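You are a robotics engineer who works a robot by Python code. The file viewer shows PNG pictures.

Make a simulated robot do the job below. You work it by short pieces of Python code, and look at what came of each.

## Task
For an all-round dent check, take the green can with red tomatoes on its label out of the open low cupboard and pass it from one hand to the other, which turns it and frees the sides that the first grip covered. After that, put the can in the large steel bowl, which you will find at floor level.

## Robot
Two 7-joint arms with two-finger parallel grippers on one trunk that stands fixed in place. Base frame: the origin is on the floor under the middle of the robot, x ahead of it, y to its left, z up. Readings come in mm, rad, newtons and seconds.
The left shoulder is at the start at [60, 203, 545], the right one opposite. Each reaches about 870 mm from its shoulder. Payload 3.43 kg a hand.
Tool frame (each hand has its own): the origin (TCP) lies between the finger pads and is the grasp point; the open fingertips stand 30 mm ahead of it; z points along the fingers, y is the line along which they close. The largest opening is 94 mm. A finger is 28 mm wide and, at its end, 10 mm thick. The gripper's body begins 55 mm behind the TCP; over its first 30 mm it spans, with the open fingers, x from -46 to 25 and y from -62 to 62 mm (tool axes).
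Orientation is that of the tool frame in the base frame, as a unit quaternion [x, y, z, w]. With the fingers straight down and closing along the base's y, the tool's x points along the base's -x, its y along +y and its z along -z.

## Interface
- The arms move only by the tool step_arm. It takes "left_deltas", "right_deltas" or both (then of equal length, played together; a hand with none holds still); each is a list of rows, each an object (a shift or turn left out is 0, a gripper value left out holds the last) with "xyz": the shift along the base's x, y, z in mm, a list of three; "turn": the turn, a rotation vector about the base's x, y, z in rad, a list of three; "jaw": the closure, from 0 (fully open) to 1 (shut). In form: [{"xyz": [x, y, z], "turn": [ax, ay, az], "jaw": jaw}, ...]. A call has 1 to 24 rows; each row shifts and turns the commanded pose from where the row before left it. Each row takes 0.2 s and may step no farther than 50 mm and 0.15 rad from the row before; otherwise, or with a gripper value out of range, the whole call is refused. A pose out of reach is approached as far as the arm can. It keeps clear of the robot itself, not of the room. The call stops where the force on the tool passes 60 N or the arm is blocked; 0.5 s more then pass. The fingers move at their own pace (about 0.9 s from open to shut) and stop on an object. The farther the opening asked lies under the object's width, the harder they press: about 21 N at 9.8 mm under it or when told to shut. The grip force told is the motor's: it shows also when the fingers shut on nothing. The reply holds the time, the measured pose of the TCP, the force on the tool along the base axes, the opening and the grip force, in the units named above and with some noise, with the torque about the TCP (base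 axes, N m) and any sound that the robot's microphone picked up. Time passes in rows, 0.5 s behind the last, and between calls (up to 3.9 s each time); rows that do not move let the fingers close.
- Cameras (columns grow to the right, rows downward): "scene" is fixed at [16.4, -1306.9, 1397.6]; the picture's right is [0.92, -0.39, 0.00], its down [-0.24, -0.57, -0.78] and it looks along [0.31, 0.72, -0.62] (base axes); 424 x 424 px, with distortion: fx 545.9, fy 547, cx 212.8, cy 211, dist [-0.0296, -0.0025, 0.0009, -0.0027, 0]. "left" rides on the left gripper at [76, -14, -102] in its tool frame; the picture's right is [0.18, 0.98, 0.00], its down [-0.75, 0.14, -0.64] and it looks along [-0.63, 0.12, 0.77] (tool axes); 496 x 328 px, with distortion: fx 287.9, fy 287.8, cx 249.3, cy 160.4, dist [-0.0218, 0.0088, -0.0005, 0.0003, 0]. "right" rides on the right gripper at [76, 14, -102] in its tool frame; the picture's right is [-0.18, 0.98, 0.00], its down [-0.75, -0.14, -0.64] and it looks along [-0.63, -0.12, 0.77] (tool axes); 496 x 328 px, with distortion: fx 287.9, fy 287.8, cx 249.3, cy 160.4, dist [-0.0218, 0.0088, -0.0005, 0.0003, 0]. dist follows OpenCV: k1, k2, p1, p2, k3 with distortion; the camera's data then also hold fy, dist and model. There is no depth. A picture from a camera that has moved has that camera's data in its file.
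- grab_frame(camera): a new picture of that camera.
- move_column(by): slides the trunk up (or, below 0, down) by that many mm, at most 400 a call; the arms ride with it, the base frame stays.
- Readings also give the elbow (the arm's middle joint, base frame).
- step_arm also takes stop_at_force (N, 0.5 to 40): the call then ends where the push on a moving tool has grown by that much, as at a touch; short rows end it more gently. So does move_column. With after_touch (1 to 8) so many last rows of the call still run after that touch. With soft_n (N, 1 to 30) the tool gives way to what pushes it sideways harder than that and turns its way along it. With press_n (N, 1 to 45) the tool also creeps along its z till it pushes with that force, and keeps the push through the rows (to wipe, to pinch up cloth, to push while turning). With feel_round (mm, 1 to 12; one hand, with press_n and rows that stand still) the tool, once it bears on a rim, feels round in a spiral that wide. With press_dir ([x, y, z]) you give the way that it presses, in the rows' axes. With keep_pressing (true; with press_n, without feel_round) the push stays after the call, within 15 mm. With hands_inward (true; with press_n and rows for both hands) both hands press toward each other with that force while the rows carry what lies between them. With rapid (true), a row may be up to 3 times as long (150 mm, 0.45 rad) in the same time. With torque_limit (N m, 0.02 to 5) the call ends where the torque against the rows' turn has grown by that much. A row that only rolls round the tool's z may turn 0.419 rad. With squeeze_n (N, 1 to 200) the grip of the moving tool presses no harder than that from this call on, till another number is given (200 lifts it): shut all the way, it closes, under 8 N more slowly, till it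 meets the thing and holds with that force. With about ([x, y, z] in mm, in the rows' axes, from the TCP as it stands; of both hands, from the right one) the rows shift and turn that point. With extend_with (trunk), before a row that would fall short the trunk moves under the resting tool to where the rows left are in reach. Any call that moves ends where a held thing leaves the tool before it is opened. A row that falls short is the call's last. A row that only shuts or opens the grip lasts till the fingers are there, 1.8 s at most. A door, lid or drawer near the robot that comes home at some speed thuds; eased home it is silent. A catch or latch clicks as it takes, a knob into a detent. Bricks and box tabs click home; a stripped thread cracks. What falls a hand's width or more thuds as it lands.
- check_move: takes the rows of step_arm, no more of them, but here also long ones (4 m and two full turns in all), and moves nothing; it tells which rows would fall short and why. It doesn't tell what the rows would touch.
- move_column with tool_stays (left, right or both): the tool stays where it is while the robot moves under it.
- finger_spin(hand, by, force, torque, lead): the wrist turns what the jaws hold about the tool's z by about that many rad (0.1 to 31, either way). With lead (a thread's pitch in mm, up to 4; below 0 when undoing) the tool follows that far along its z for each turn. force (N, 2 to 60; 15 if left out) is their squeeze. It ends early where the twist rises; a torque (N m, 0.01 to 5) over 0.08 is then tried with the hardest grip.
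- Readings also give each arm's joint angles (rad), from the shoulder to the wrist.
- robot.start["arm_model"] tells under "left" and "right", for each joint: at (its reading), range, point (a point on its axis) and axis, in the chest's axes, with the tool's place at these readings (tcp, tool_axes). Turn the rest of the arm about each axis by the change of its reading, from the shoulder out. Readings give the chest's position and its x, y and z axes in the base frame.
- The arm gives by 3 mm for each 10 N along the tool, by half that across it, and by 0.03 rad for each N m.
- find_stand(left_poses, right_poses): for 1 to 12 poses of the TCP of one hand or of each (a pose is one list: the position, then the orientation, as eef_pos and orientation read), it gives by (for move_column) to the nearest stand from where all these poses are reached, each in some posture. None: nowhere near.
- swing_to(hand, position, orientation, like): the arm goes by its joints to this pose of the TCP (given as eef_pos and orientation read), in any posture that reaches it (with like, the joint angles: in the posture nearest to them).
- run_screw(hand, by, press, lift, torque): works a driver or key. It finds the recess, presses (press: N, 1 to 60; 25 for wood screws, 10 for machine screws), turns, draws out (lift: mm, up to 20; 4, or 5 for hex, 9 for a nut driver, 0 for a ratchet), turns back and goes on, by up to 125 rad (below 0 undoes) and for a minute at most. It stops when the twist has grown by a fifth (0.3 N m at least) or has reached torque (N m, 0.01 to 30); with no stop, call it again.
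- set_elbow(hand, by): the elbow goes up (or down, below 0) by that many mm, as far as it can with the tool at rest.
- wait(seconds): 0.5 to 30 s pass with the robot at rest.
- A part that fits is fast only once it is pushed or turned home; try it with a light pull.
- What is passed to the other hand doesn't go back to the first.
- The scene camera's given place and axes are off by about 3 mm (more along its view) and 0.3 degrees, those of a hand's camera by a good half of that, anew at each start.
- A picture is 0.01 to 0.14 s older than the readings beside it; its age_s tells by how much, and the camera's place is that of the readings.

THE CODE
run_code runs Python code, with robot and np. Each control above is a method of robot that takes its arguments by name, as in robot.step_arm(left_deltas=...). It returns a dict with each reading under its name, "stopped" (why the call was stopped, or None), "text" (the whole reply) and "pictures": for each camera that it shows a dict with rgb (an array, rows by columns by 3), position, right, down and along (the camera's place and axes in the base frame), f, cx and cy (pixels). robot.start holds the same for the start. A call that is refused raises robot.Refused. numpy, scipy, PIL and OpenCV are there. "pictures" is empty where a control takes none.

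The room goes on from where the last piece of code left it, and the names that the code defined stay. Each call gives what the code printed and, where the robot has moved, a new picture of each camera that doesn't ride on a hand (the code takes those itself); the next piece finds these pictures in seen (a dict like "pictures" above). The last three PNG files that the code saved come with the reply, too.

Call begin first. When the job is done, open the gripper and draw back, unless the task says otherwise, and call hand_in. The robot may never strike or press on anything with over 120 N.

Request:
begin()

```text
The code runs in /workdir/runs/start0.
time_s: 0.0
left_eef_pos: [501.1, 56.9, 652.8]
left_orientation: [0.0, 1.0, 0.0, 0.0]
left_ft_force: [0.1, 0.5, -0.2]
left_wrist_torque: [0.01, 0.02, 0.02]
left_finger_gap: 94.1
left_gripper_force: 0.1
left_joint angles: [-0.518, 0.466, -0.016, 1.356, -0.3, 1.496, 0.553]
left_elbow: [222.2, 215.2, 848.6]
right_eef_pos: [457.8, -345.2, 623.7]
right_orientation: [0.0, 1.0, 0.0, 0.0]
right_ft_force: [0.7, 0.3, 0.2]
right_wrist_torque: [0.01, 0.05, -0.02]
right_finger_gap: 94.0
right_gripper_force: 0.0
right_joint angles: [0.017, 0.127, -0.08, 1.618, -0.346, 1.372, -0.033]
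right_elbow: [138.5, -323.0, 858.1]
trunk travel left (down, up): [-100.0, 150.0]
chest position: [0.6, -1.0, 544.6]
chest axes: [[1.0, 0.0, -0.0023], [0.0, 1.0, 0.0008], [0.0023, -0.0008, 1.0]]
at 0 s; pictures: scene
```

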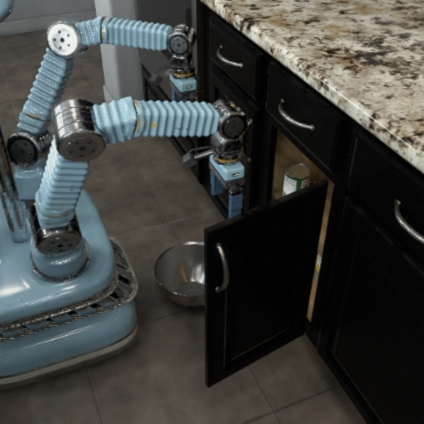

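```python
import numpy as np, json
from PIL import Image
print(robot.start.keys())
print(robot.start['arm_model'])
print(robot.start['text'])
def save(p,name,scale=2):
    im=Image.fromarray(p['rgb']); im=im.resize((im.width*scale,im.height*scale),Image.LANCZOS); im.save(name)
P={}
for c in ['scene','left','right']:
    r=robot.grab_frame(camera=c)
    p=r['pictures'][c]; P[c]=p
    print(c,{k:v for k,v in p.items() if k!='rgb'})
    save(p,c+'.png',3 if c=='scene' else 2)
```

```text
dict_keys(['stopped', 'text', 'time_s', 'left_eef_pos', 'left_orientation', 'left_ft_force', 'left_wrist_torque', 'left_finger_gap', 'left_gripper_force', 'left_joint angles', 'left_elbow', 'right_eef_pos', 'right_orientation', 'right_ft_force', 'right_wrist_torque', 'right_finger_gap', 'right_gripper_force', 'right_joint angles', 'right_elbow', 'trunk travel left (down, up)', 'chest position', 'chest axes', 'pictures', 'arm_model'])
{'left': {'at': [-0.51889, 0.46583, -0.01536, 1.35612, -0.29932, 1.49645, 0.55344], 'range': [[-2.25147, 2.25147], [-1.46608, 2.05949], [-2.56563, 2.56563], [0.03491, 2.56563], [-2.86234, 2.86234], [-2.00713, 2.00713], [-3.00197, 3.00197]], 'point': [[59.1, 147.6, -151.0], [58.8, 203.2, 1.0], [98.7, 213.3, 95.4], [220.5, 216.4, 305.6], [314.3, 171.1, 333.3], [497.1, 58.2, 318.0], [497.4, 58.2, 248.0]], 'axis': [[-0.0021, 0.3436, 0.9391], [0.4966, 0.8155, -0.2973], [-0.388, -0.0978, -0.9165], [0.4846, 0.8242, -0.2931], [-0.8487, 0.5242, 0.0709], [0.5256, 0.8508, 0.0012], [-0.0035, 0.0008, 1.0]], 'slides': [False, False, False, False, False, False, False], 'tcp': [497.9, 58.1, 113.0], 'tool_axes': [[-1.0, 0.0, -0.0035], [0.0, 1.0, -0.0008], [0.0035, -0.0008, -1.0]]}, 'right': {'at': [0.01815, 0.12671, -0.08029, 1.61809, -0.34505, 1.37235, -0.03351], 'range': [[-2.25147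, 2.25147], [-1.46608, 2.05949], [-2.56563, 2.56563], [0.03491, 2.56563], [-2.86234, 2.86234], [-2.00713, 2.00713], [-3.00197, 3.00197]], 'point': [[59.1, -147.0, -150.7], [58.8, -202.4, 1.4], [71.5, -237.6, 97.3], [137.5, -321.4, 315.6], [243.1, -337.3, 329.7], [454.3, -344.4, 288.0], [454.6, -344.4, 218.0]], 'axis': [[0.0021, 0.3422, -0.9397], [0.0174, 0.9395, 0.3421], [0.1243, -0.3416, 0.9316], [0.0969, 0.9386, 0.3312], [0.9805, -0.0329, -0.1936], [0.0335, 0.9994, -0.0006], [0.0035, -0.0007, -1.0]], 'slides': [False, False, False, False, False, False, False], 'tcp': [455.1, -344.5, 83.0], 'tool_axes': [[-1.0, 0.0, -0.0035], [0.0, 1.0, -0.0008], [0.0035, -0.0007, -1.0]]}}
time_s: 0.0
left_eef_pos: [501.1, 56.9, 652.8]
left_orientation: [0.0, 1.0, 0.0, 0.0]
left_ft_force: [0.1, 0.5, -0.2]
left_wrist_torque: [0.01, 0.02, 0.02]
left_finger_gap: 94.1
left_gripper_force: 0.1
left_joint angles: [-0.518, 0.466, -0.016, 1.356, -0.3, 1.496, 0.553]
left_elbow: [222.2, 215.2, 848.6]
right_eef_pos: [457.8, -345.2, 623.7]
right_orientation: [0.0, 1.0, 0.0, 0.0]
right_ft_force: [0.7, 0.3, 0.2]
right_wrist_torque: [0.01, 0.05, -0.02]
right_finger_gap: 94.0
right_gripper_force: 0.0
right_joint angles: [0.017, 0.127, -0.08, 1.618, -0.346, 1.372, -0.033]
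right_elbow: [138.5, -323.0, 858.1]
trunk travel left (down, up): [-100.0, 150.0]
chest position: [0.6, -1.0, 544.6]
chest axes: [[1.0, 0.0, -0.0023], [0.0, 1.0, 0.0008], [0.0023, -0.0008, 1.0]]
scene {'position': array([   16.4, -1306.9,  1397.6]), 'right': array([ 0.9193, -0.3935,  0.    ]), 'down': array([-0.2443, -0.5708, -0.7839]), 'along': array([ 0.3085,  0.7206, -0.6209]), 'f': 545.9, 'cx': 212.8, 'cy': 211.0, 'fy': 547.0, 'dist': array([-0.0296, -0.0025,  0.0009, -0.0027,  0.    ]), 'model': 'radial', 'age_s': 0.033}
left {'position': array([425.6,  43.1, 756.9]), 'right': array([-1.843e-01,  9.829e-01,  3.000e-04]), 'down': array([0.7546, 0.1413, 0.6408]), 'along': array([ 0.6298,  0.1184, -0.7677]), 'f': 287.9, 'cx': 249.3, 'cy': 160.4, 'fy': 287.8, 'dist': array([-0.0218,  0.0088, -0.0005,  0.0003,  0.    ]), 'model': 'radial', 'age_s': 0.032}
right {'position': array([ 382.7, -330.8,  726.3]), 'right': array([0.1852, 0.9827, 0.003 ]), 'down': array([ 0.7543, -0.1441,  0.6405]), 'along': array([ 0.6299, -0.1163, -0.7679]), 'f': 287.9, 'cx': 249.3, 'cy': 160.4, 'fy': 287.8, 'dist': array([-0.0218,  0.0088, -0.0005,  0.0003,  0.    ]), 'model': 'radial', 'age_s': 0.023}
at 0 s; pictures: scene.png, left.png, right.png
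```

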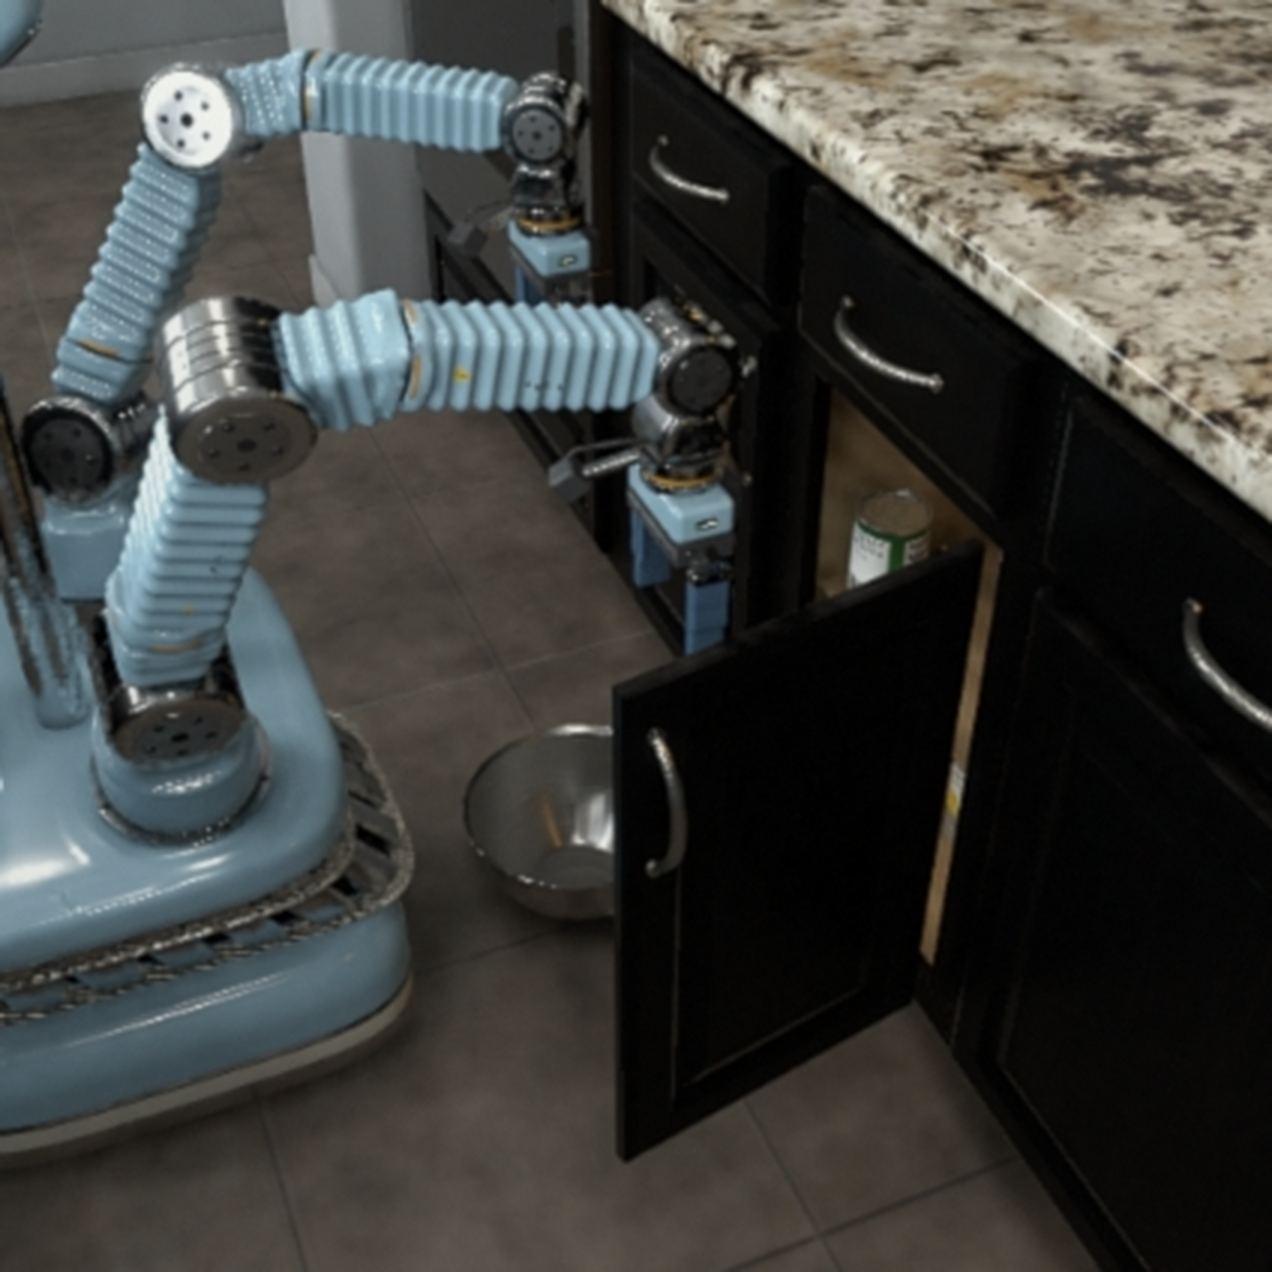

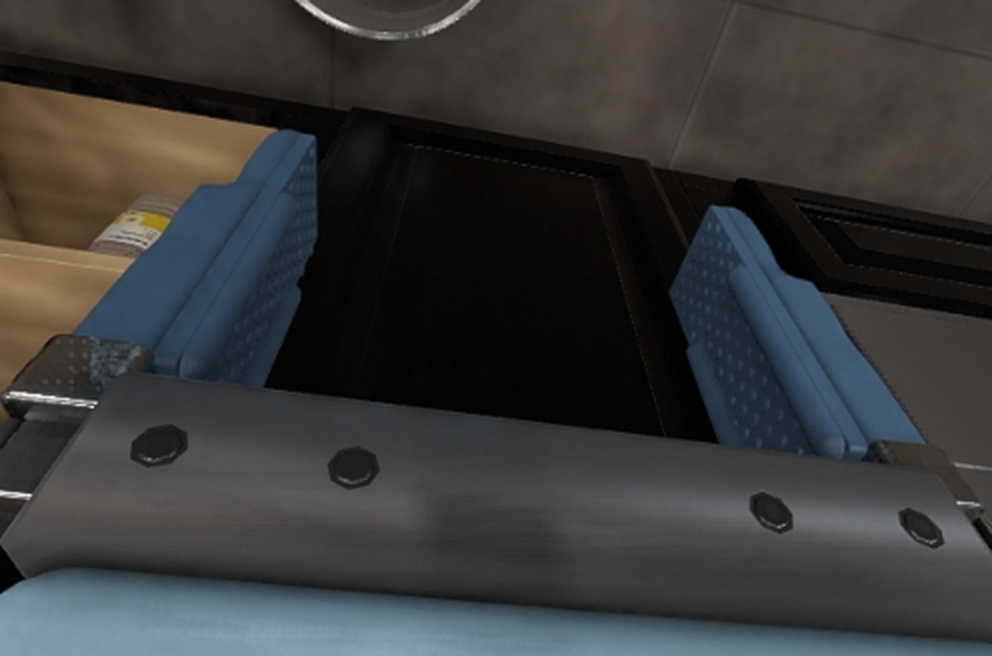

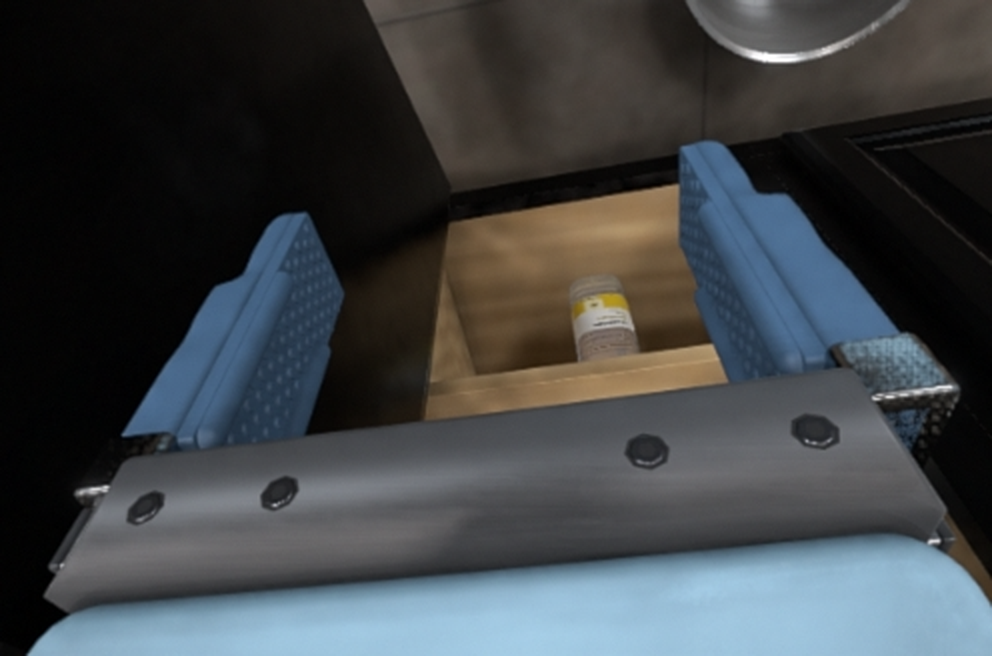

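```python
import cv2
from scipy.spatial.transform import Rotation as Rot
np.set_printoptions(precision=3,suppress=True)
def K(p): return np.array([[p['f'],0,p['cx']],[0,p['fy'],p['cy']],[0,0,1.]])
def ray(p,u,v):
    n=cv2.undistortPoints(np.array([[[u,v]]],float),K(p),np.array(p['dist'],float))[0,0]
    d=n[0]*np.array(p['right'])+n[1]*np.array(p['down'])+np.array(p['along'])
    return np.array(p['position'],float),d/np.linalg.norm(d)
def hit(p,u,v,ax,val):
    o,d=ray(p,u,v); return o+d*(val-o[ax])/d[ax]
def proj(p,X):
    X=np.atleast_2d(np.array(X,float))-p['position']
    c=np.stack([X@p['right'],X@p['down'],X@p['along']],1)
    uv,_=cv2.projectPoints(c,np.zeros(3),np.zeros(3),K(p),np.array(p['dist'],float))
    return uv[:,0]
def tri(obs):
    A=np.zeros((3,3));b=np.zeros(3);R=[]
    for p,u,v in obs:
        o,d=ray(p,u,v);M=np.eye(3)-np.outer(d,d);A+=M;b+=M@o;R.append((o,M))
    X=np.linalg.solve(A,b)
    return X,[round(float(np.linalg.norm(M@(X-o))),1) for o,M in R]
def s(c,u,v,sc): return (P[c],(u+.5)/sc-.5,(v+.5)/sc-.5)
# hinge bottom, door corners etc
print('opening bottom right corner',tri([s('scene',922,955,3),s('right',448,222,2)]))
for nm,(u,v) in dict(door_bot_out=(625,1160),door_bot_hinge=(915,1000),).items():
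    for z in (100,120): print(nm,z,hit(*s('scene',u,v,3),2,z))
for nm,(u,v) in dict(door_top_out=(617,690),door_top_hinge=(978,540),op_top_left=(830,385),op_top_right=(1002,548),can_top=(895,512)).items():
    for z in (500,600,650,700): print(nm,z,hit(*s('scene',u,v,3),2,z))
print('bowl',[hit(*s('scene',u,v,3),2,100) for u,v in [(465,805),(590,727),(560,888)]])
print('bowl R',[hit(*s('right',u,v,2),2,100) for u,v in [(690,5),(780,62),(905,5)]])
print('bowl L',[hit(*s('left',u,v,2),2,100) for u,v in [(297,2),(390,38),(478,2)]])
print('jar', tri([s('right',600,305,2),s('left',148,222,2)]))
print('neighbor door corner', tri([s('right',783,135,2),s('left',352,108,2)]))
im=Image.fromarray(P['scene']['rgb']).crop((250,110,360,340)).resize((110*6,230*6),Image.BICUBIC)
a=(np.array(im)/255.)**0.5*255;Image.fromarray(a.astype('uint8')).save('crop.png')
```

```text
opening bottom right corner (array([ 688.54 , -444.912,  163.851]), [3.0, 3.0])
door_bot_out 100 [ 346.744 -503.108  100.   ]
door_bot_out 120 [ 341.653 -515.497  120.   ]
door_bot_hinge 100 [ 683.332 -448.861  100.   ]
door_bot_hinge 120 [ 673.053 -462.086  120.   ]
door_top_out 500 [ 414.989 -327.729  500.   ]
door_top_out 600 [ 370.583 -436.816  600.   ]
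door_top_out 650 [ 348.38 -491.36  650.  ]
door_top_out 700 [ 326.177 -545.904  700.   ]
door_top_hinge 500 [ 816.381 -259.753  500.   ]
door_top_hinge 600 [ 727.256 -376.414  600.   ]
door_top_hinge 650 [ 682.694 -434.745  650.   ]
door_top_hinge 700 [ 638.132 -493.075  700.   ]
op_top_left 500 [826.792  55.498 500.   ]
op_top_left 600 [736.508 -96.285 600.   ]
op_top_left 650 [ 691.366 -172.176  650.   ]
op_top_left 700 [ 646.224 -248.067  700.   ]
op_top_right 500 [ 830.286 -279.949  500.   ]
op_top_right 600 [ 739.612 -394.36   600.   ]
op_top_right 650 [ 694.275 -451.565  650.   ]
op_top_right 700 [ 648.939 -508.771  700.   ]
can_top 500 [ 767.243 -187.364  500.   ]
can_top 600 [ 683.593 -312.089  600.   ]
can_top 650 [ 641.768 -374.452  650.   ]
can_top 700 [ 599.943 -436.815  700.   ]
bowl [array([358.49 ,  -8.466, 100.   ]), array([537.03 ,  58.582, 100.   ]), array([ 411.788, -168.298,  100.   ])]
bowl R [array([ 536.053, -168.066,  100.   ]), array([607.149, -74.915, 100.   ]), array([574.316,  39.98 , 100.   ])]
bowl L [array([ 585.129, -136.771,  100.   ]), array([602.283, -40.926, 100.   ]), array([551.637,  45.03 , 100.   ])]
jar (array([ 824.573, -289.327,  184.335]), [0.3, 0.3])
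neighbor door corner (array([674.779, -73.76 , 126.674]), [0.8, 0.8])
at 0 s; pictures: crop.png
```

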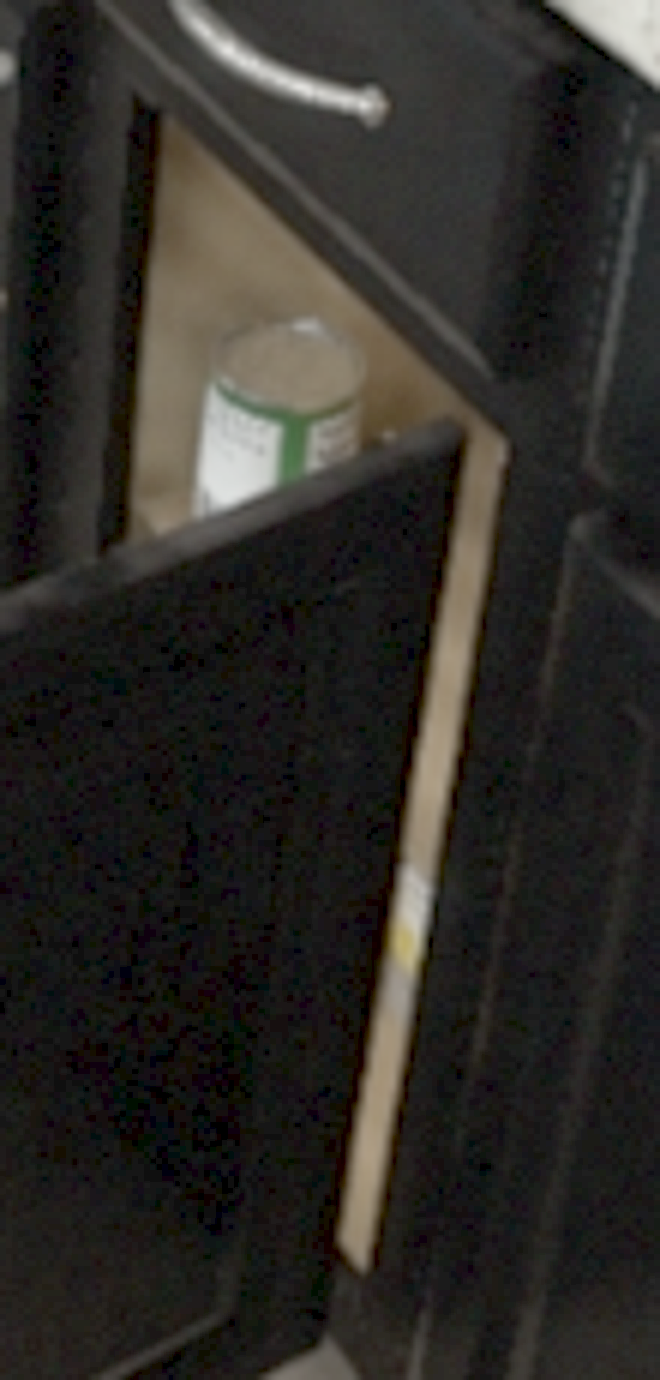

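```python
S={}
def upd(r):
    for k,v in r.items():
        if k not in('pictures','text'): S[k]=v
    return r
upd(robot.start)
def pose(h): return np.array(S[h+'_eef_pos'],float),Rot.from_quat(S[h+'_orientation'])
def rows_to(h,pos=None,R=None,step=35,ang=0.11,n=None,start=None,jaw=None):
    p0,R0=start if start is not None else pose(h)
    dp=np.zeros(3) if pos is None else np.array(pos,float)-p0
    dr=np.zeros(3) if R is None else (R*R0.inv()).as_rotvec()
    if n is None: n=int(max(1,np.ceil(np.linalg.norm(dp)/step),np.ceil(np.linalg.norm(dr)/ang)))
    rows=[{'xyz':(dp/n).tolist(),'turn':(dr/n).tolist()} for _ in range(n)]
    if jaw is not None:
        for r in rows: r['jaw']=jaw
    return rows
def show(h):
    p,R=pose(h);M=R.as_matrix()
    print(h,'p',p,'x',M[:,0],'z',M[:,2],'F',S[h+'_ft_force'],'T',S[h+'_wrist_torque'],'gap',S[h+'_finger_gap'],'gf',S[h+'_gripper_force'],'\n   q',S[h+'_joint angles'],'elbow',S[h+'_elbow'],'stopped',S.get('stopped'))
def go(h,pos=None,R=None,step=35,ang=0.11,jaw=None,**kw):
    rows=rows_to(h,pos,R,step,ang,jaw=jaw)
    for i in range(0,len(rows),24):
        r=upd(robot.step_arm(**{h+'_deltas':rows[i:i+24]},**kw))
        if r['stopped']: print(r['text']);break
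        for l in r['text'].split('\n'):
            if 'sound' in l.lower() or 'heard' in l.lower() or 'short' in l.lower(): print(l)
    show(h);return r
def chk(h,pos=None,R=None,**kw):
    r=robot.check_move(**{h+'_deltas':rows_to(h,pos,R,**kw)});print(r['text']);return r
def grab(c,name=None,scale=2,gamma=1.0):
    r=robot.grab_frame(camera=c);p=r['pictures'][c]
    if name:
        P[name]=p
        q=dict(p);q['rgb']=((p['rgb']/255.)**gamma*255).astype('uint8');save(q,name+'.png',scale)
    return p
def fromaxes(z,x):
    z=np.array(z,float);z/=np.linalg.norm(z);x=np.array(x,float);x-=z*(x@z);x/=np.linalg.norm(x)
    return Rot.from_matrix(np.stack([x,np.cross(z,x),z],1))
Rdown=Rot.from_quat([0,1,0,0])
R1=Rot.from_rotvec([0,0,0.18])*Rot.from_rotvec([0,-0.65,0])*Rdown
chk('right',[500,-270,590],R1)
```

```text
every row is in reach
at 0 s; pictures: scene
```

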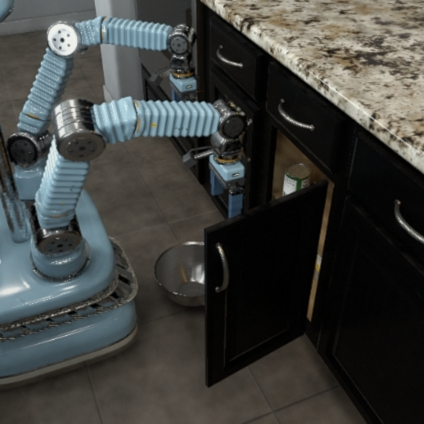

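```python
go('right',[500,-270,590],R1)
p=grab('right','r1')
Image.fromarray(p['rgb'][::-1,::-1]).resize((1488,984),Image.LANCZOS).save('r1flip.png')
```

```text
right p [ 499.2 -270.8  589.8] x [-0.782 -0.141 -0.607] z [ 0.597  0.113 -0.794] F [-0.7, -0.8, -0.6] T [0.01, 0.01, -0.02] gap 94.0 gf 0.1 
   q [-0.01, -0.051, -0.045, 2.107, -0.347, 0.452, -0.07] elbow [80.2, -322.3, 868.6] stopped None
at 2 s; pictures: scene, r1.png, r1flip.png
```

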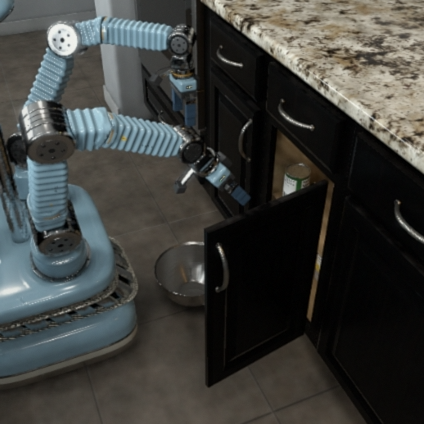

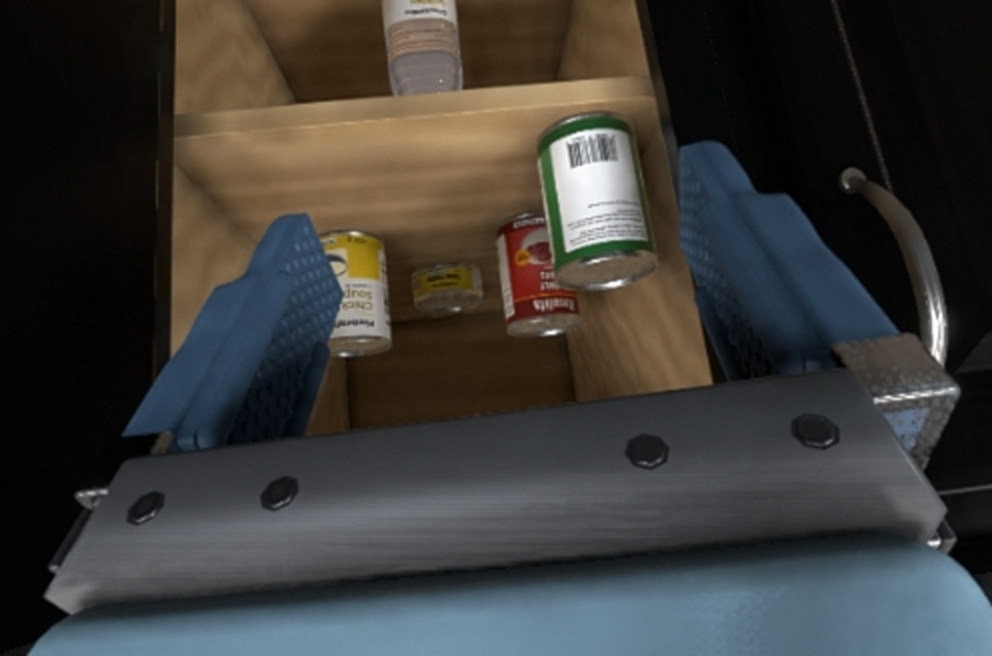

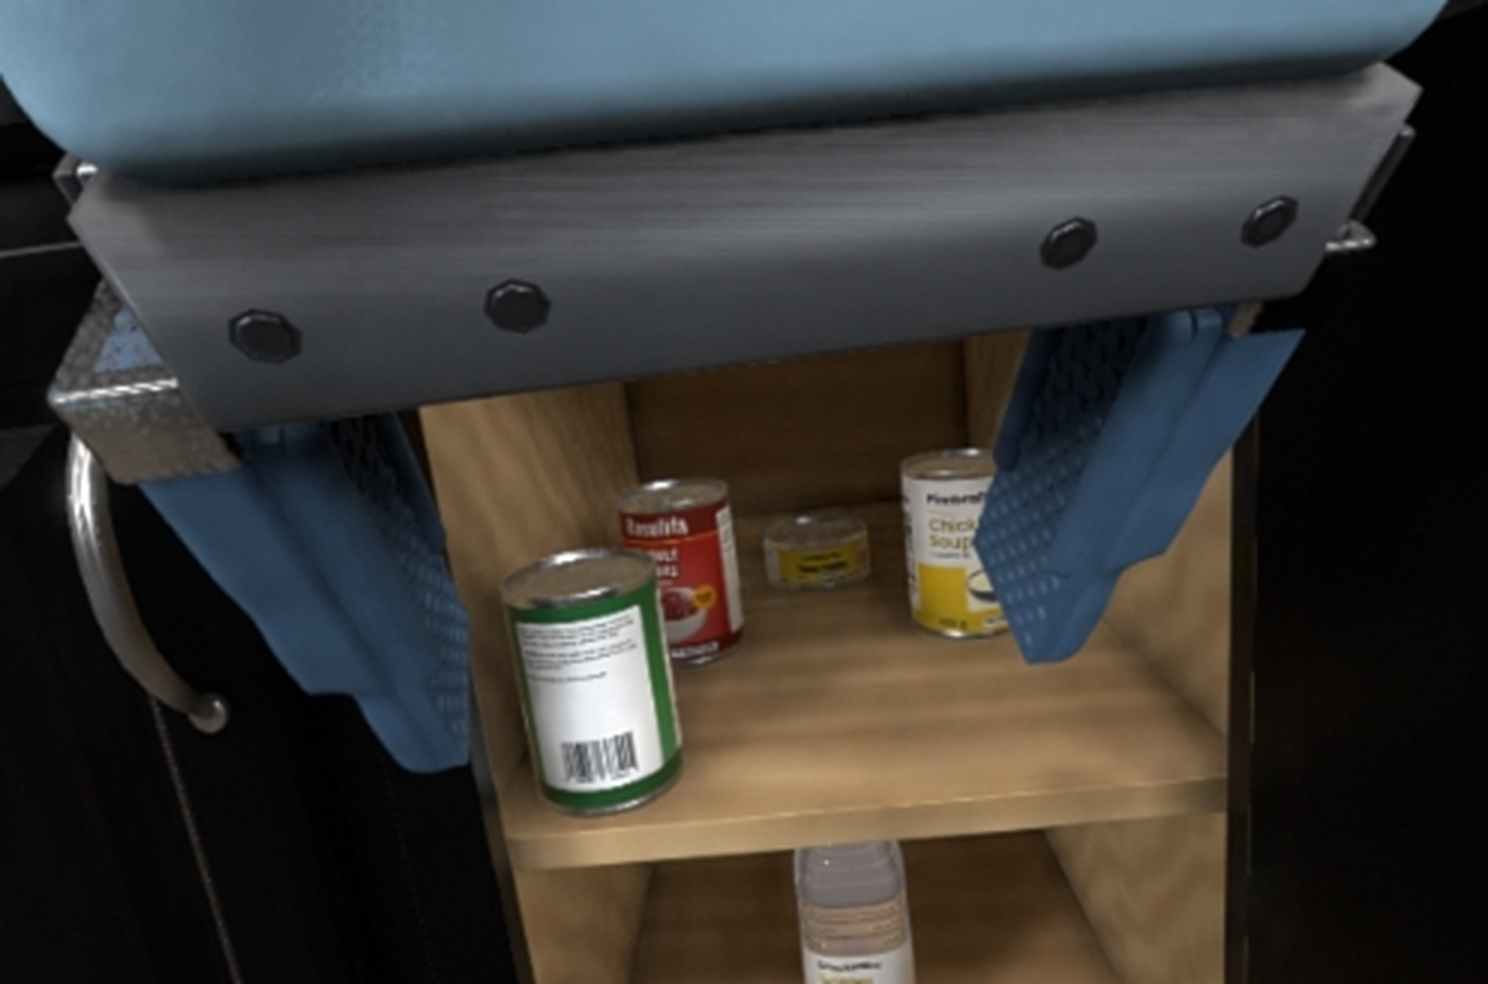

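```python
def flip(name,scale=3,gamma=0.8):
    a=((P[name]['rgb'][::-1,::-1]/255.)**gamma*255).astype('uint8')
    Image.fromarray(a).resize((496*scale,328*scale),Image.LANCZOS).save(name+'f.png')
def f(name,u,v,sc=3): return (P[name],495-((u+.5)/sc-.5),327-((v+.5)/sc-.5))
R2=Rot.from_rotvec([0,0,0.45])*Rot.from_rotvec([0,-0.9,0])*Rdown
go('right',[600,-290,560],R2)
P['r2']=grab('right');flip('r2')
R3=Rot.from_rotvec([0,0,0.1])*Rot.from_rotvec([0,-0.85,0])*Rdown
go('right',[560,-190,500],R3)
P['r3']=grab('right');flip('r3')
```

```text
right p [ 599.  -290.4  559.5] x [-0.558 -0.274 -0.784] z [ 0.707  0.338 -0.621] F [0.1, 0.6, 0.6] T [-0.01, 0.0, -0.02] gap 94.0 gf 0.0 
   q [0.367, 0.236, 0.145, 1.888, 0.752, 0.354, -1.466] elbow [171.6, -346.8, 839.9] stopped None
right p [ 560.5 -189.3  502.5] x [-0.66  -0.067 -0.749] z [ 0.745  0.076 -0.663] F [0.9, 0.2, 0.4] T [0.04, 0.01, -0.01] gap 94.0 gf 0.2 
   q [0.113, 0.281, 0.229, 2.22, 0.941, -0.344, -1.22] elbow [191.8, -321.3, 842.2] stopped None
at 5 s; pictures: scene, r2f.png, r3f.png
```

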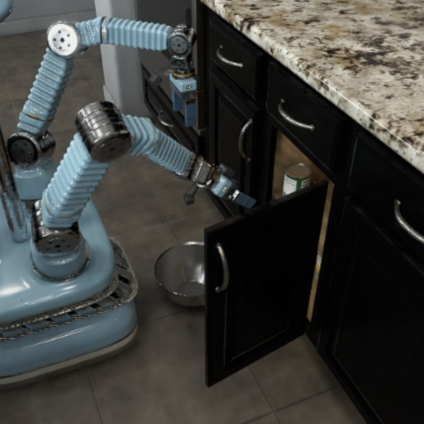

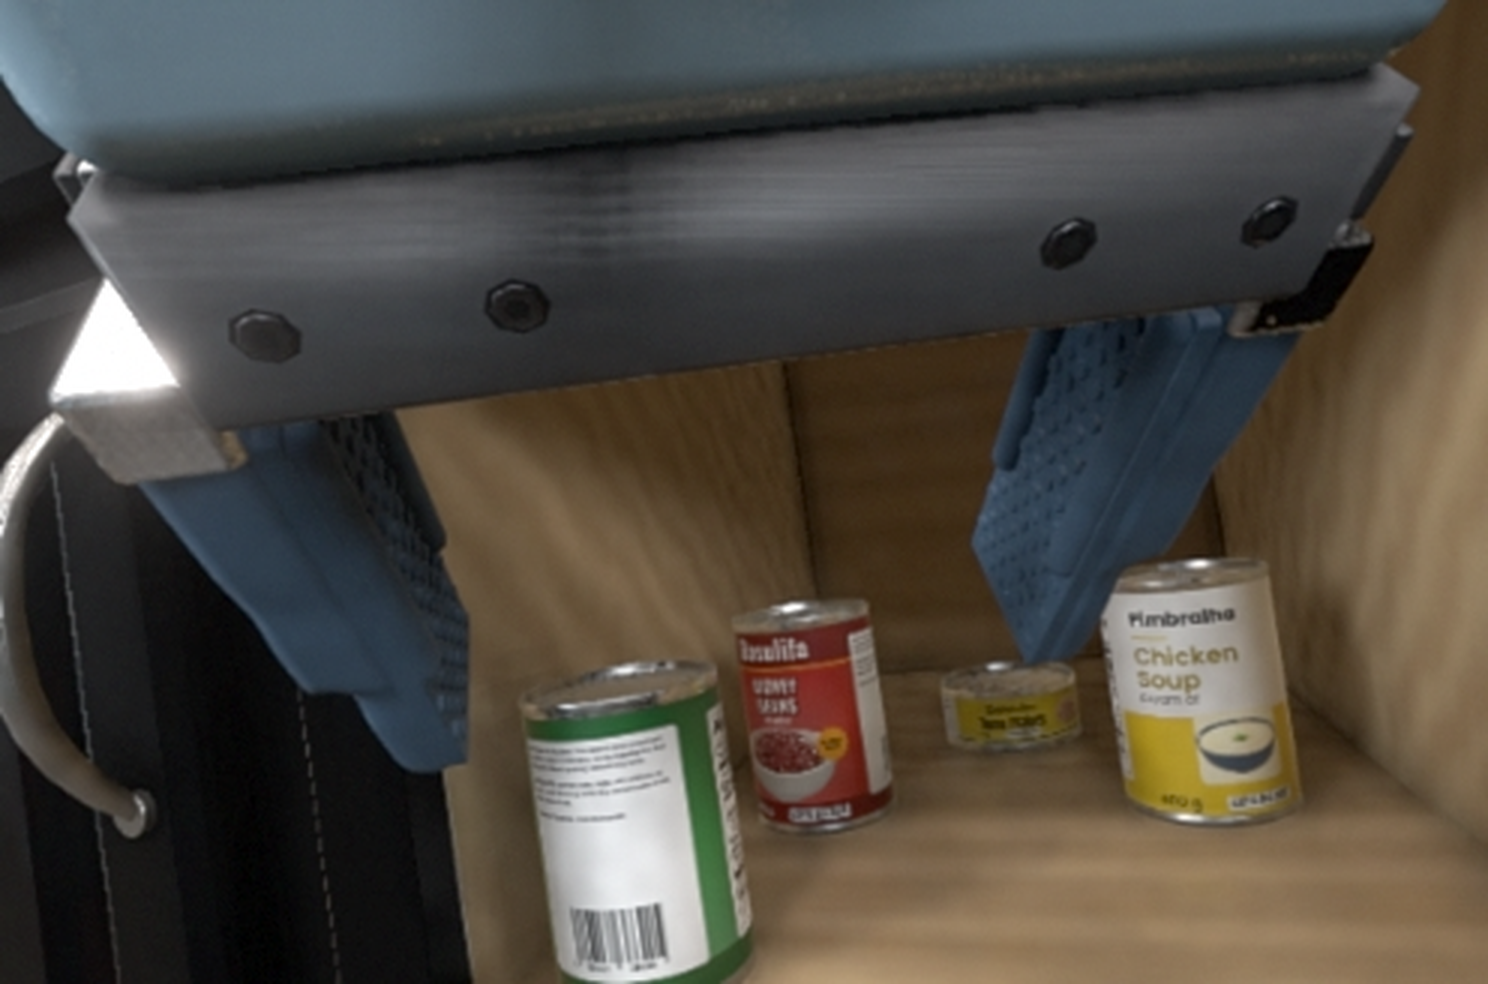

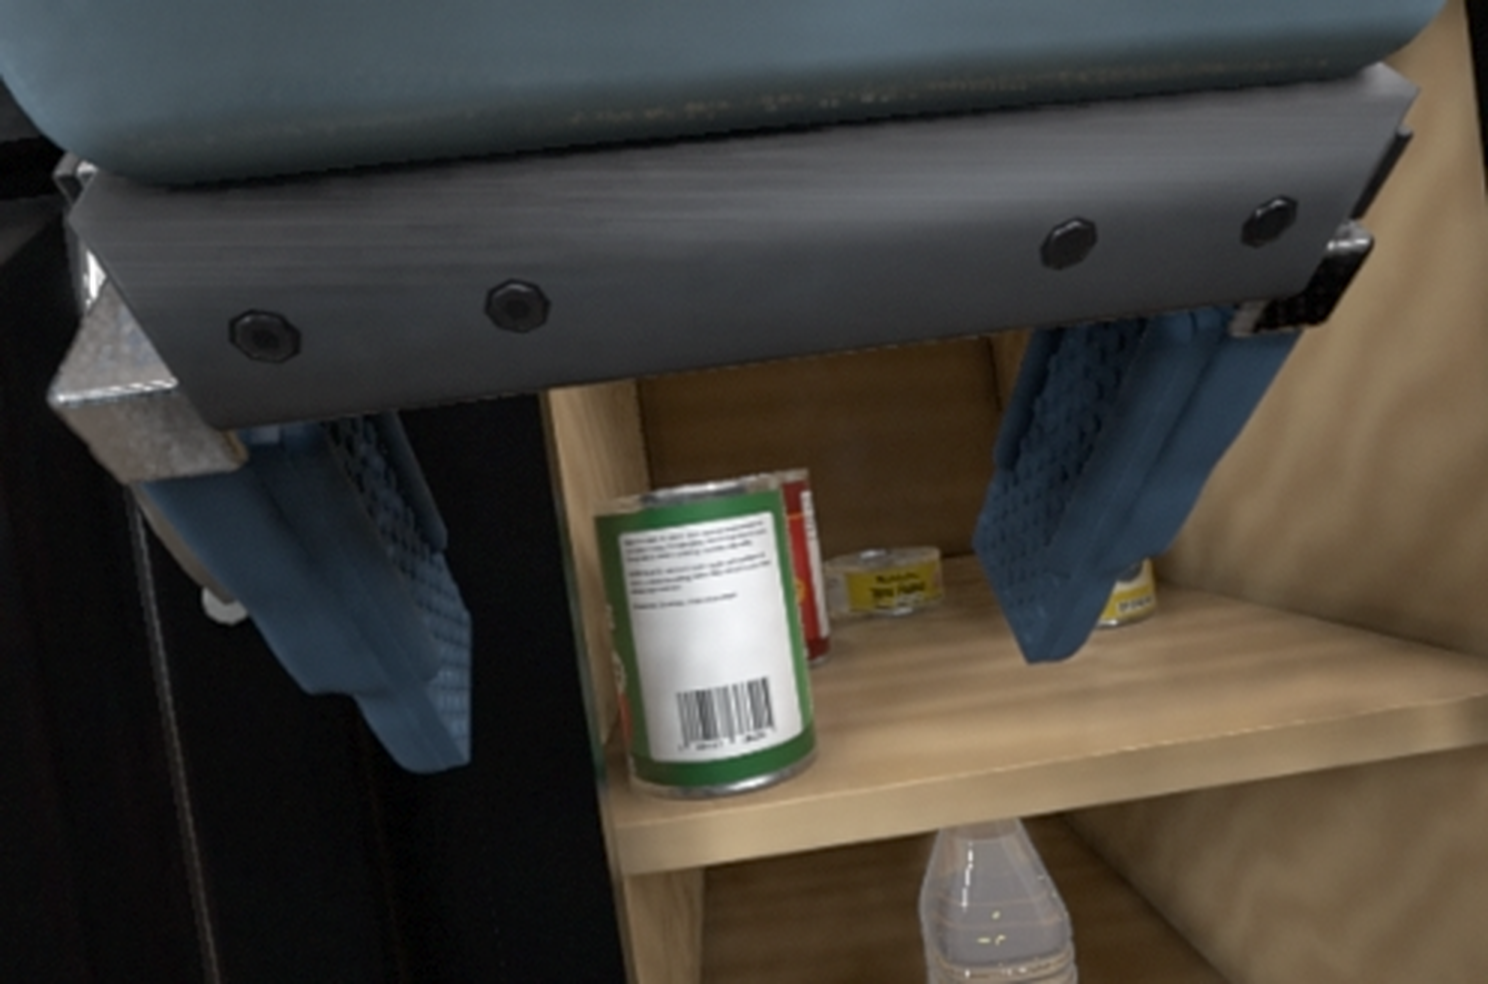

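```python
from scipy.optimize import least_squares
sil=[f('r1',502,600),f('r1',538,780),f('r1',657,575),f('r1',682,760),
     f('r2',522,715),f('r2',560,970),f('r2',718,685),f('r2',752,940),
     f('r3',595,520),f('r3',630,765),f('r3',779,495),f('r3',816,745)]
def d2(o,d,c):
    n=np.array([-d[1],d[0]]);n/=np.linalg.norm(n);return (c-o[:2])@n
res=least_squares(lambda x:[abs(d2(*ray(*s_),x[:2]))-x[2] for s_ in sil],[770,-187,37]);print(res.x,res.fun)
cx,cy,cr=res.x
def cylhit(ob,c,r,far=False):
    o,d=ray(*ob);a=d[:2]@d[:2];b=2*(o[:2]-c)@d[:2];cc=(o[:2]-c)@(o[:2]-c)-r*r
    t=(-b+(1 if far else -1)*np.sqrt(b*b-4*a*cc))/(2*a);return o+t*d
c=np.array([cx,cy])
print('bottom',cylhit(f('r1',605,814),c,cr),cylhit(f('r3',715,797),c,cr))
print('top',cylhit(f('r1',580,598),c,cr),cylhit(f('r2',620,703),c,cr),cylhit(f('r3',690,490),c,cr), cylhit(f('r1',580,549),c,cr,True),cylhit(f('r2',620,662),c,cr,True))
# frame left edge (inner-rear edge as seen from right)
ed=[f('r1',420,410),f('r1',510,860),f('r1',527,980),f('r2',445,600),f('r2',471,980),f('r3',552,395),f('r3',622,870)]
res=least_squares(lambda x:[d2(*ray(*s_),x[:2]) for s_ in ed],[700,-140]);print('edge',res.x,res.fun)
ed=[f('r1',1232,500),f('r1',1225,970),f('r3',1470,60)]
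res=least_squares(lambda x:[d2(*ray(*s_),x[:2]) for s_ in ed],[700,-440]);print('edge R',res.x,res.fun)
print('handle bottom',tri([f('r1',208,712),f('r2',132,812),f('r3',225,603)]))
print('barcode',tri([f('r1',562,742),f('r2',571,908),f('r3',677,692)]))
zs=390
for zs in (385,390,395):
  print('shelf edge',zs,[hit(*o,2,zs) for o in [f('r1',510,843),f('r1',1220,778),f('r3',620,826),f('r3',1480,698)]])
print('shelf left wall',hit(*f('r1',525,760),2,390),hit(*f('r3',610,735),2,390))
print('red',hit(*f('r2',825,833),2,390))
print('back-left corner', tri([f('r2',820,675),f('r1',640,520)]))
```

```text
[ 775.354 -173.583   37.023] [ 0.4   -0.597  0.916  0.17   0.607 -0.263  0.204 -0.519 -0.273  0.155
 -0.865  0.065]
bottom [ 738.512 -177.242  396.211] [ 738.516 -169.886  398.148]
top [ 739.354 -182.227  504.828] [ 742.358 -190.375  506.366] [ 738.45  -176.551  508.143] [ 811.812 -167.14   507.666] [ 808.51  -157.111  509.395]
edge [ 719.908 -135.376] [-0.443 -0.455 -3.762  5.376 -3.002  1.284  1.125]
edge R [ 721.541 -459.132] [-0.616  0.623 -0.007]
handle bottom (array([672.09 , -48.278, 496.436]), [0.7, 0.7, 0.4])
barcode (array([ 737.73 , -162.602,  437.105]), [1.1, 0.3, 1.0])
shelf edge 385 [array([ 737.992, -128.963,  385.   ]), array([ 742.58 , -466.355,  385.   ]), array([ 758.058, -131.439,  385.   ]), array([ 756.696, -468.496,  385.   ])]
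shelf edge 390 [array([ 730.503, -132.077,  390.   ]), array([ 734.995, -462.485,  390.   ]), array([ 745.358, -133.638,  390.   ]), array([ 744.05 , -457.498,  390.   ])]
shelf edge 395 [array([ 723.013, -135.19 ,  395.   ]), array([ 727.411, -458.616,  395.   ]), array([ 732.658, -135.837,  395.   ]), array([ 731.403, -446.499,  395.   ])]
shelf left wall [ 807.949 -117.833  390.   ] [ 864.115 -114.859  390.   ]
red [ 922.927 -203.093  390.   ]
back-left corner (array([1276.807, -116.781,  404.673]), [1.7, 1.7])
at 5 s; pictures: none, as the robot has not moved
```

```python
for o in [f('r1',420,410),f('r1',510,860),f('r1',527,980),f('r2',445,600),f('r2',471,980),f('r2',420,850),f('r2',440,980),f('r3',552,395),f('r3',622,870),f('r3',540,395),f('r3',608,870)]:
    print(hit(*o,0,692),hit(*o,0,712))
print('scene',hit(*s('scene',830,385,3),0,712),hit(*s('scene',815,380,3),0,692))
print('door')
for z in (110,125): print([hit(*s('right',u,v,2),2,z) for u,v in [(365,0),(410,100),(451,192)]])
print(hit(*f('r1',1258,500),0,690),hit(*f('r1',1252,950),0,690),hit(*f('r1',1232,500),0,712),hit(*f('r1',1232,500),0,692))
AM=robot.start['arm_model']
def fk(h,q,chest=None):
    m=AM[h];T=np.eye(4);pts=[];axs=[]
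    for i in range(7):
        a=np.array(m['axis'][i]);a/=np.linalg.norm(a);p=np.array(m['point'][i])
        pts.append(T[:3,:3]@p+T[:3,3]);axs.append(T[:3,:3]@a)
        R=Rot.from_rotvec(a*(q[i]-m['at'][i])).as_matrix();A=np.eye(4);A[:3,:3]=R;A[:3,3]=p-R@p;T=T@A
    C=np.array(S['chest axes']).T;c=np.array(S['chest position'] if chest is None else chest)
    tcp=T[:3,:3]@np.array(m['tcp'])+T[:3,3];Rt=T[:3,:3]@np.array(m['tool_axes']).T
    return C@tcp+c,Rot.from_matrix(C@Rt),np.array(pts)@C.T+c,np.array(axs)@C.T
def ik(h,pos,R,q0,chest=None,w=1.0):
    rg=np.array(AM[h]['range']);q0=np.clip(q0,rg[:,0]+.051,rg[:,1]-.051)
    def e(q):
        p,Rr,_,_=fk(h,q,chest);return np.r_[p-pos,(Rr*R.inv()).as_rotvec()*300,w*(q-q0)]
    r=least_squares(e,q0,bounds=(rg[:,0]+.05,rg[:,1]-.05));return r.x,np.linalg.norm(r.fun[:6])
print(fk('right',S['right_joint angles'])[0],S['right_eef_pos'],S['chest position'])
def Rside(yaw,pitch,up=True):
    y,p=np.radians([yaw,pitch]);return fromaxes([np.cos(y)*np.cos(p),np.sin(y)*np.cos(p),-np.sin(p)],[0,0,1 if up else -1])
for q0 in ([0.1,0.8,0.2,1.0,1.5,1.0,1.3],[0.1,0.8,0.2,1.0,-1.5,-1.0,-1.8]):
  for pos,yaw in (([770,-181,450],55),([700,-240,455],45),([560,-240,480],35)):
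    q,e=ik('right',np.array(pos),Rside(yaw,8),np.array(q0));print(q,round(e,1),fk('right',q)[2][[3,5]].ravel())
```

```text
[ 692.    -146.626  599.983] [ 712.    -138.22   598.298]
[ 692.    -146.613  407.579] [ 712.    -138.206  393.713]
[ 692.    -143.303  346.881] [ 712.    -134.687  329.172]
[ 692.    -164.39   551.539] [ 712.    -148.516  550.363]
[ 692.    -154.854  437.101] [ 712.    -138.088  425.215]
[ 692.    -142.65   476.564] [ 712.    -124.741  468.372]
[ 692.    -143.384  436.55 ] [ 712.    -125.545  424.613]
[ 692.    -141.645  542.526] [ 712.    -138.087  544.836]
[ 692.    -141.5    397.456] [ 712.    -137.93   388.533]
[ 692.    -138.125  543.019] [ 712.    -134.294  545.366]
[ 692.    -137.305  398.081] [ 712.    -133.411  389.206]
scene [ 712.    -137.487  627.145] [ 692.    -143.336  639.964]
door
[array([ 471.636, -475.996,  110.   ]), array([ 571.025, -460.291,  110.   ]), array([ 683.235, -443.021,  110.   ])]
[array([ 469.472, -472.462,  125.   ]), array([ 566.442, -457.14 ,  125.   ]), array([ 675.92, -440.29,  125.  ])]
[ 690.    -451.56   533.341] [ 690.    -454.363  336.742] [ 712.    -453.493  527.878] [ 692.    -443.127  533.756]
[ 559.441 -188.482  505.491] [560.5, -189.3, 502.5] [0.7, -0.9, 544.6]
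[0.275 1.117 0.032 0.995 1.352 1.006 0.96 ] 0.0 [ 371.957 -325.354  626.561  653.498 -347.247  478.549]
[0.383 0.847 0.026 1.503 1.609 0.95  0.606] 0.0 [ 320.692 -369.781  697.822  556.409 -383.493  483.575]
[ 0.313  0.499 -0.146  2.184  1.98   1.074  0.178] 0.0 [ 244.241 -362.027  790.183  393.688 -356.391  508.605]
[ 0.25   1.117 -0.022  0.994 -1.745 -1.03  -2.186] 0.0 [ 373.55  -319.88   628.445  653.619 -347.328  478.57 ]
[ 0.356  0.847 -0.016  1.503 -1.512 -0.973 -2.534] 0.0 [ 322.954 -364.372  699.733  556.508 -383.598  483.546]
[ 0.265  0.503 -0.202  2.184 -1.156 -1.097 -2.952] 0.0 [ 247.504 -355.512  791.833  393.748 -356.497  508.52 ]
at 5 s; pictures: none, as the robot has not moved
```

```python
def jrows(h,q1,n):
    q0=np.array(S[h+'_joint angles']);pa,Ra=pose(h);p0,R0,_,_=fk(h,q0);off=pa-p0
    rows=[];pp,Rp=pa,Ra;tr=[]
    for t in np.linspace(0,1,n+1)[1:]:
        p,R,pts,_=fk(h,q0+(q1-q0)*t);p=p+off
        rows.append({'xyz':(p-pp).tolist(),'turn':(R*Rp.inv()).as_rotvec().tolist()});pp,Rp=p,R
        tr.append(np.r_[p,pts[5],pts[3]])
    return rows,np.array(tr)
q1,e=ik('right',np.array([590,-220,490.]),Rside(30,8),np.array([0.3,0.5,0,2.1,1.9,1.0,0.2]));print(q1,e)
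rows,tr=jrows('right',q1,24);print(tr[::3].round())
print(max(np.linalg.norm(r['turn']) for r in rows))
print(robot.check_move(right_deltas=rows)['text'])
```

```text
[ 0.298  0.511 -0.034  2.165  2.184  0.973  0.09 ] 0.002704041735706347
[[ 555. -187.  491.  408. -209.  636.  192. -320.  842.]
 [ 541. -179.  463.  413. -224.  621.  201. -324.  837.]
 [ 531. -167.  448.  417. -238.  606.  209. -328.  830.]
 [ 528. -158.  442.  419. -253.  591.  217. -332.  824.]
 [ 534. -153.  445.  421. -268.  575.  225. -337.  817.]
 [ 546. -157.  454.  420. -282.  560.  232. -342.  810.]
 [ 562. -171.  466.  419. -297.  544.  239. -347.  803.]
 [ 580. -197.  479.  417. -312.  529.  246. -352.  795.]]
0.12904964052243129
every row is in reach
at 5 s; pictures: scene
```

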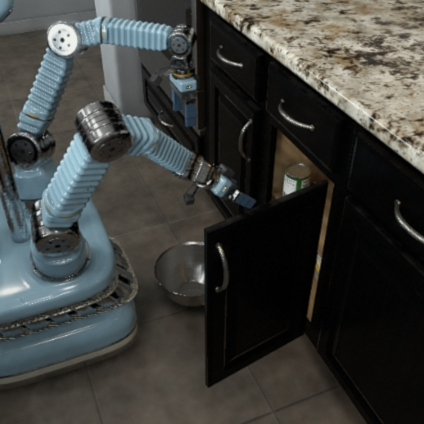

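```python
r=upd(robot.step_arm(right_deltas=rows));show('right')
grab('right','r4',3,0.8);
```

```text
right p [ 591.9 -221.7  487.1] x [0.122 0.067 0.99 ] z [ 0.855  0.5   -0.139] F [-0.3, 0.6, 0.7] T [0.01, 0.0, 0.02] gap 94.0 gf 0.0 
   q [0.48, 0.517, 0.175, 2.161, 2.169, 0.897, 0.035] elbow [240.4, -381.1, 778.8] stopped None
at 11 s; pictures: scene, r4.png
```

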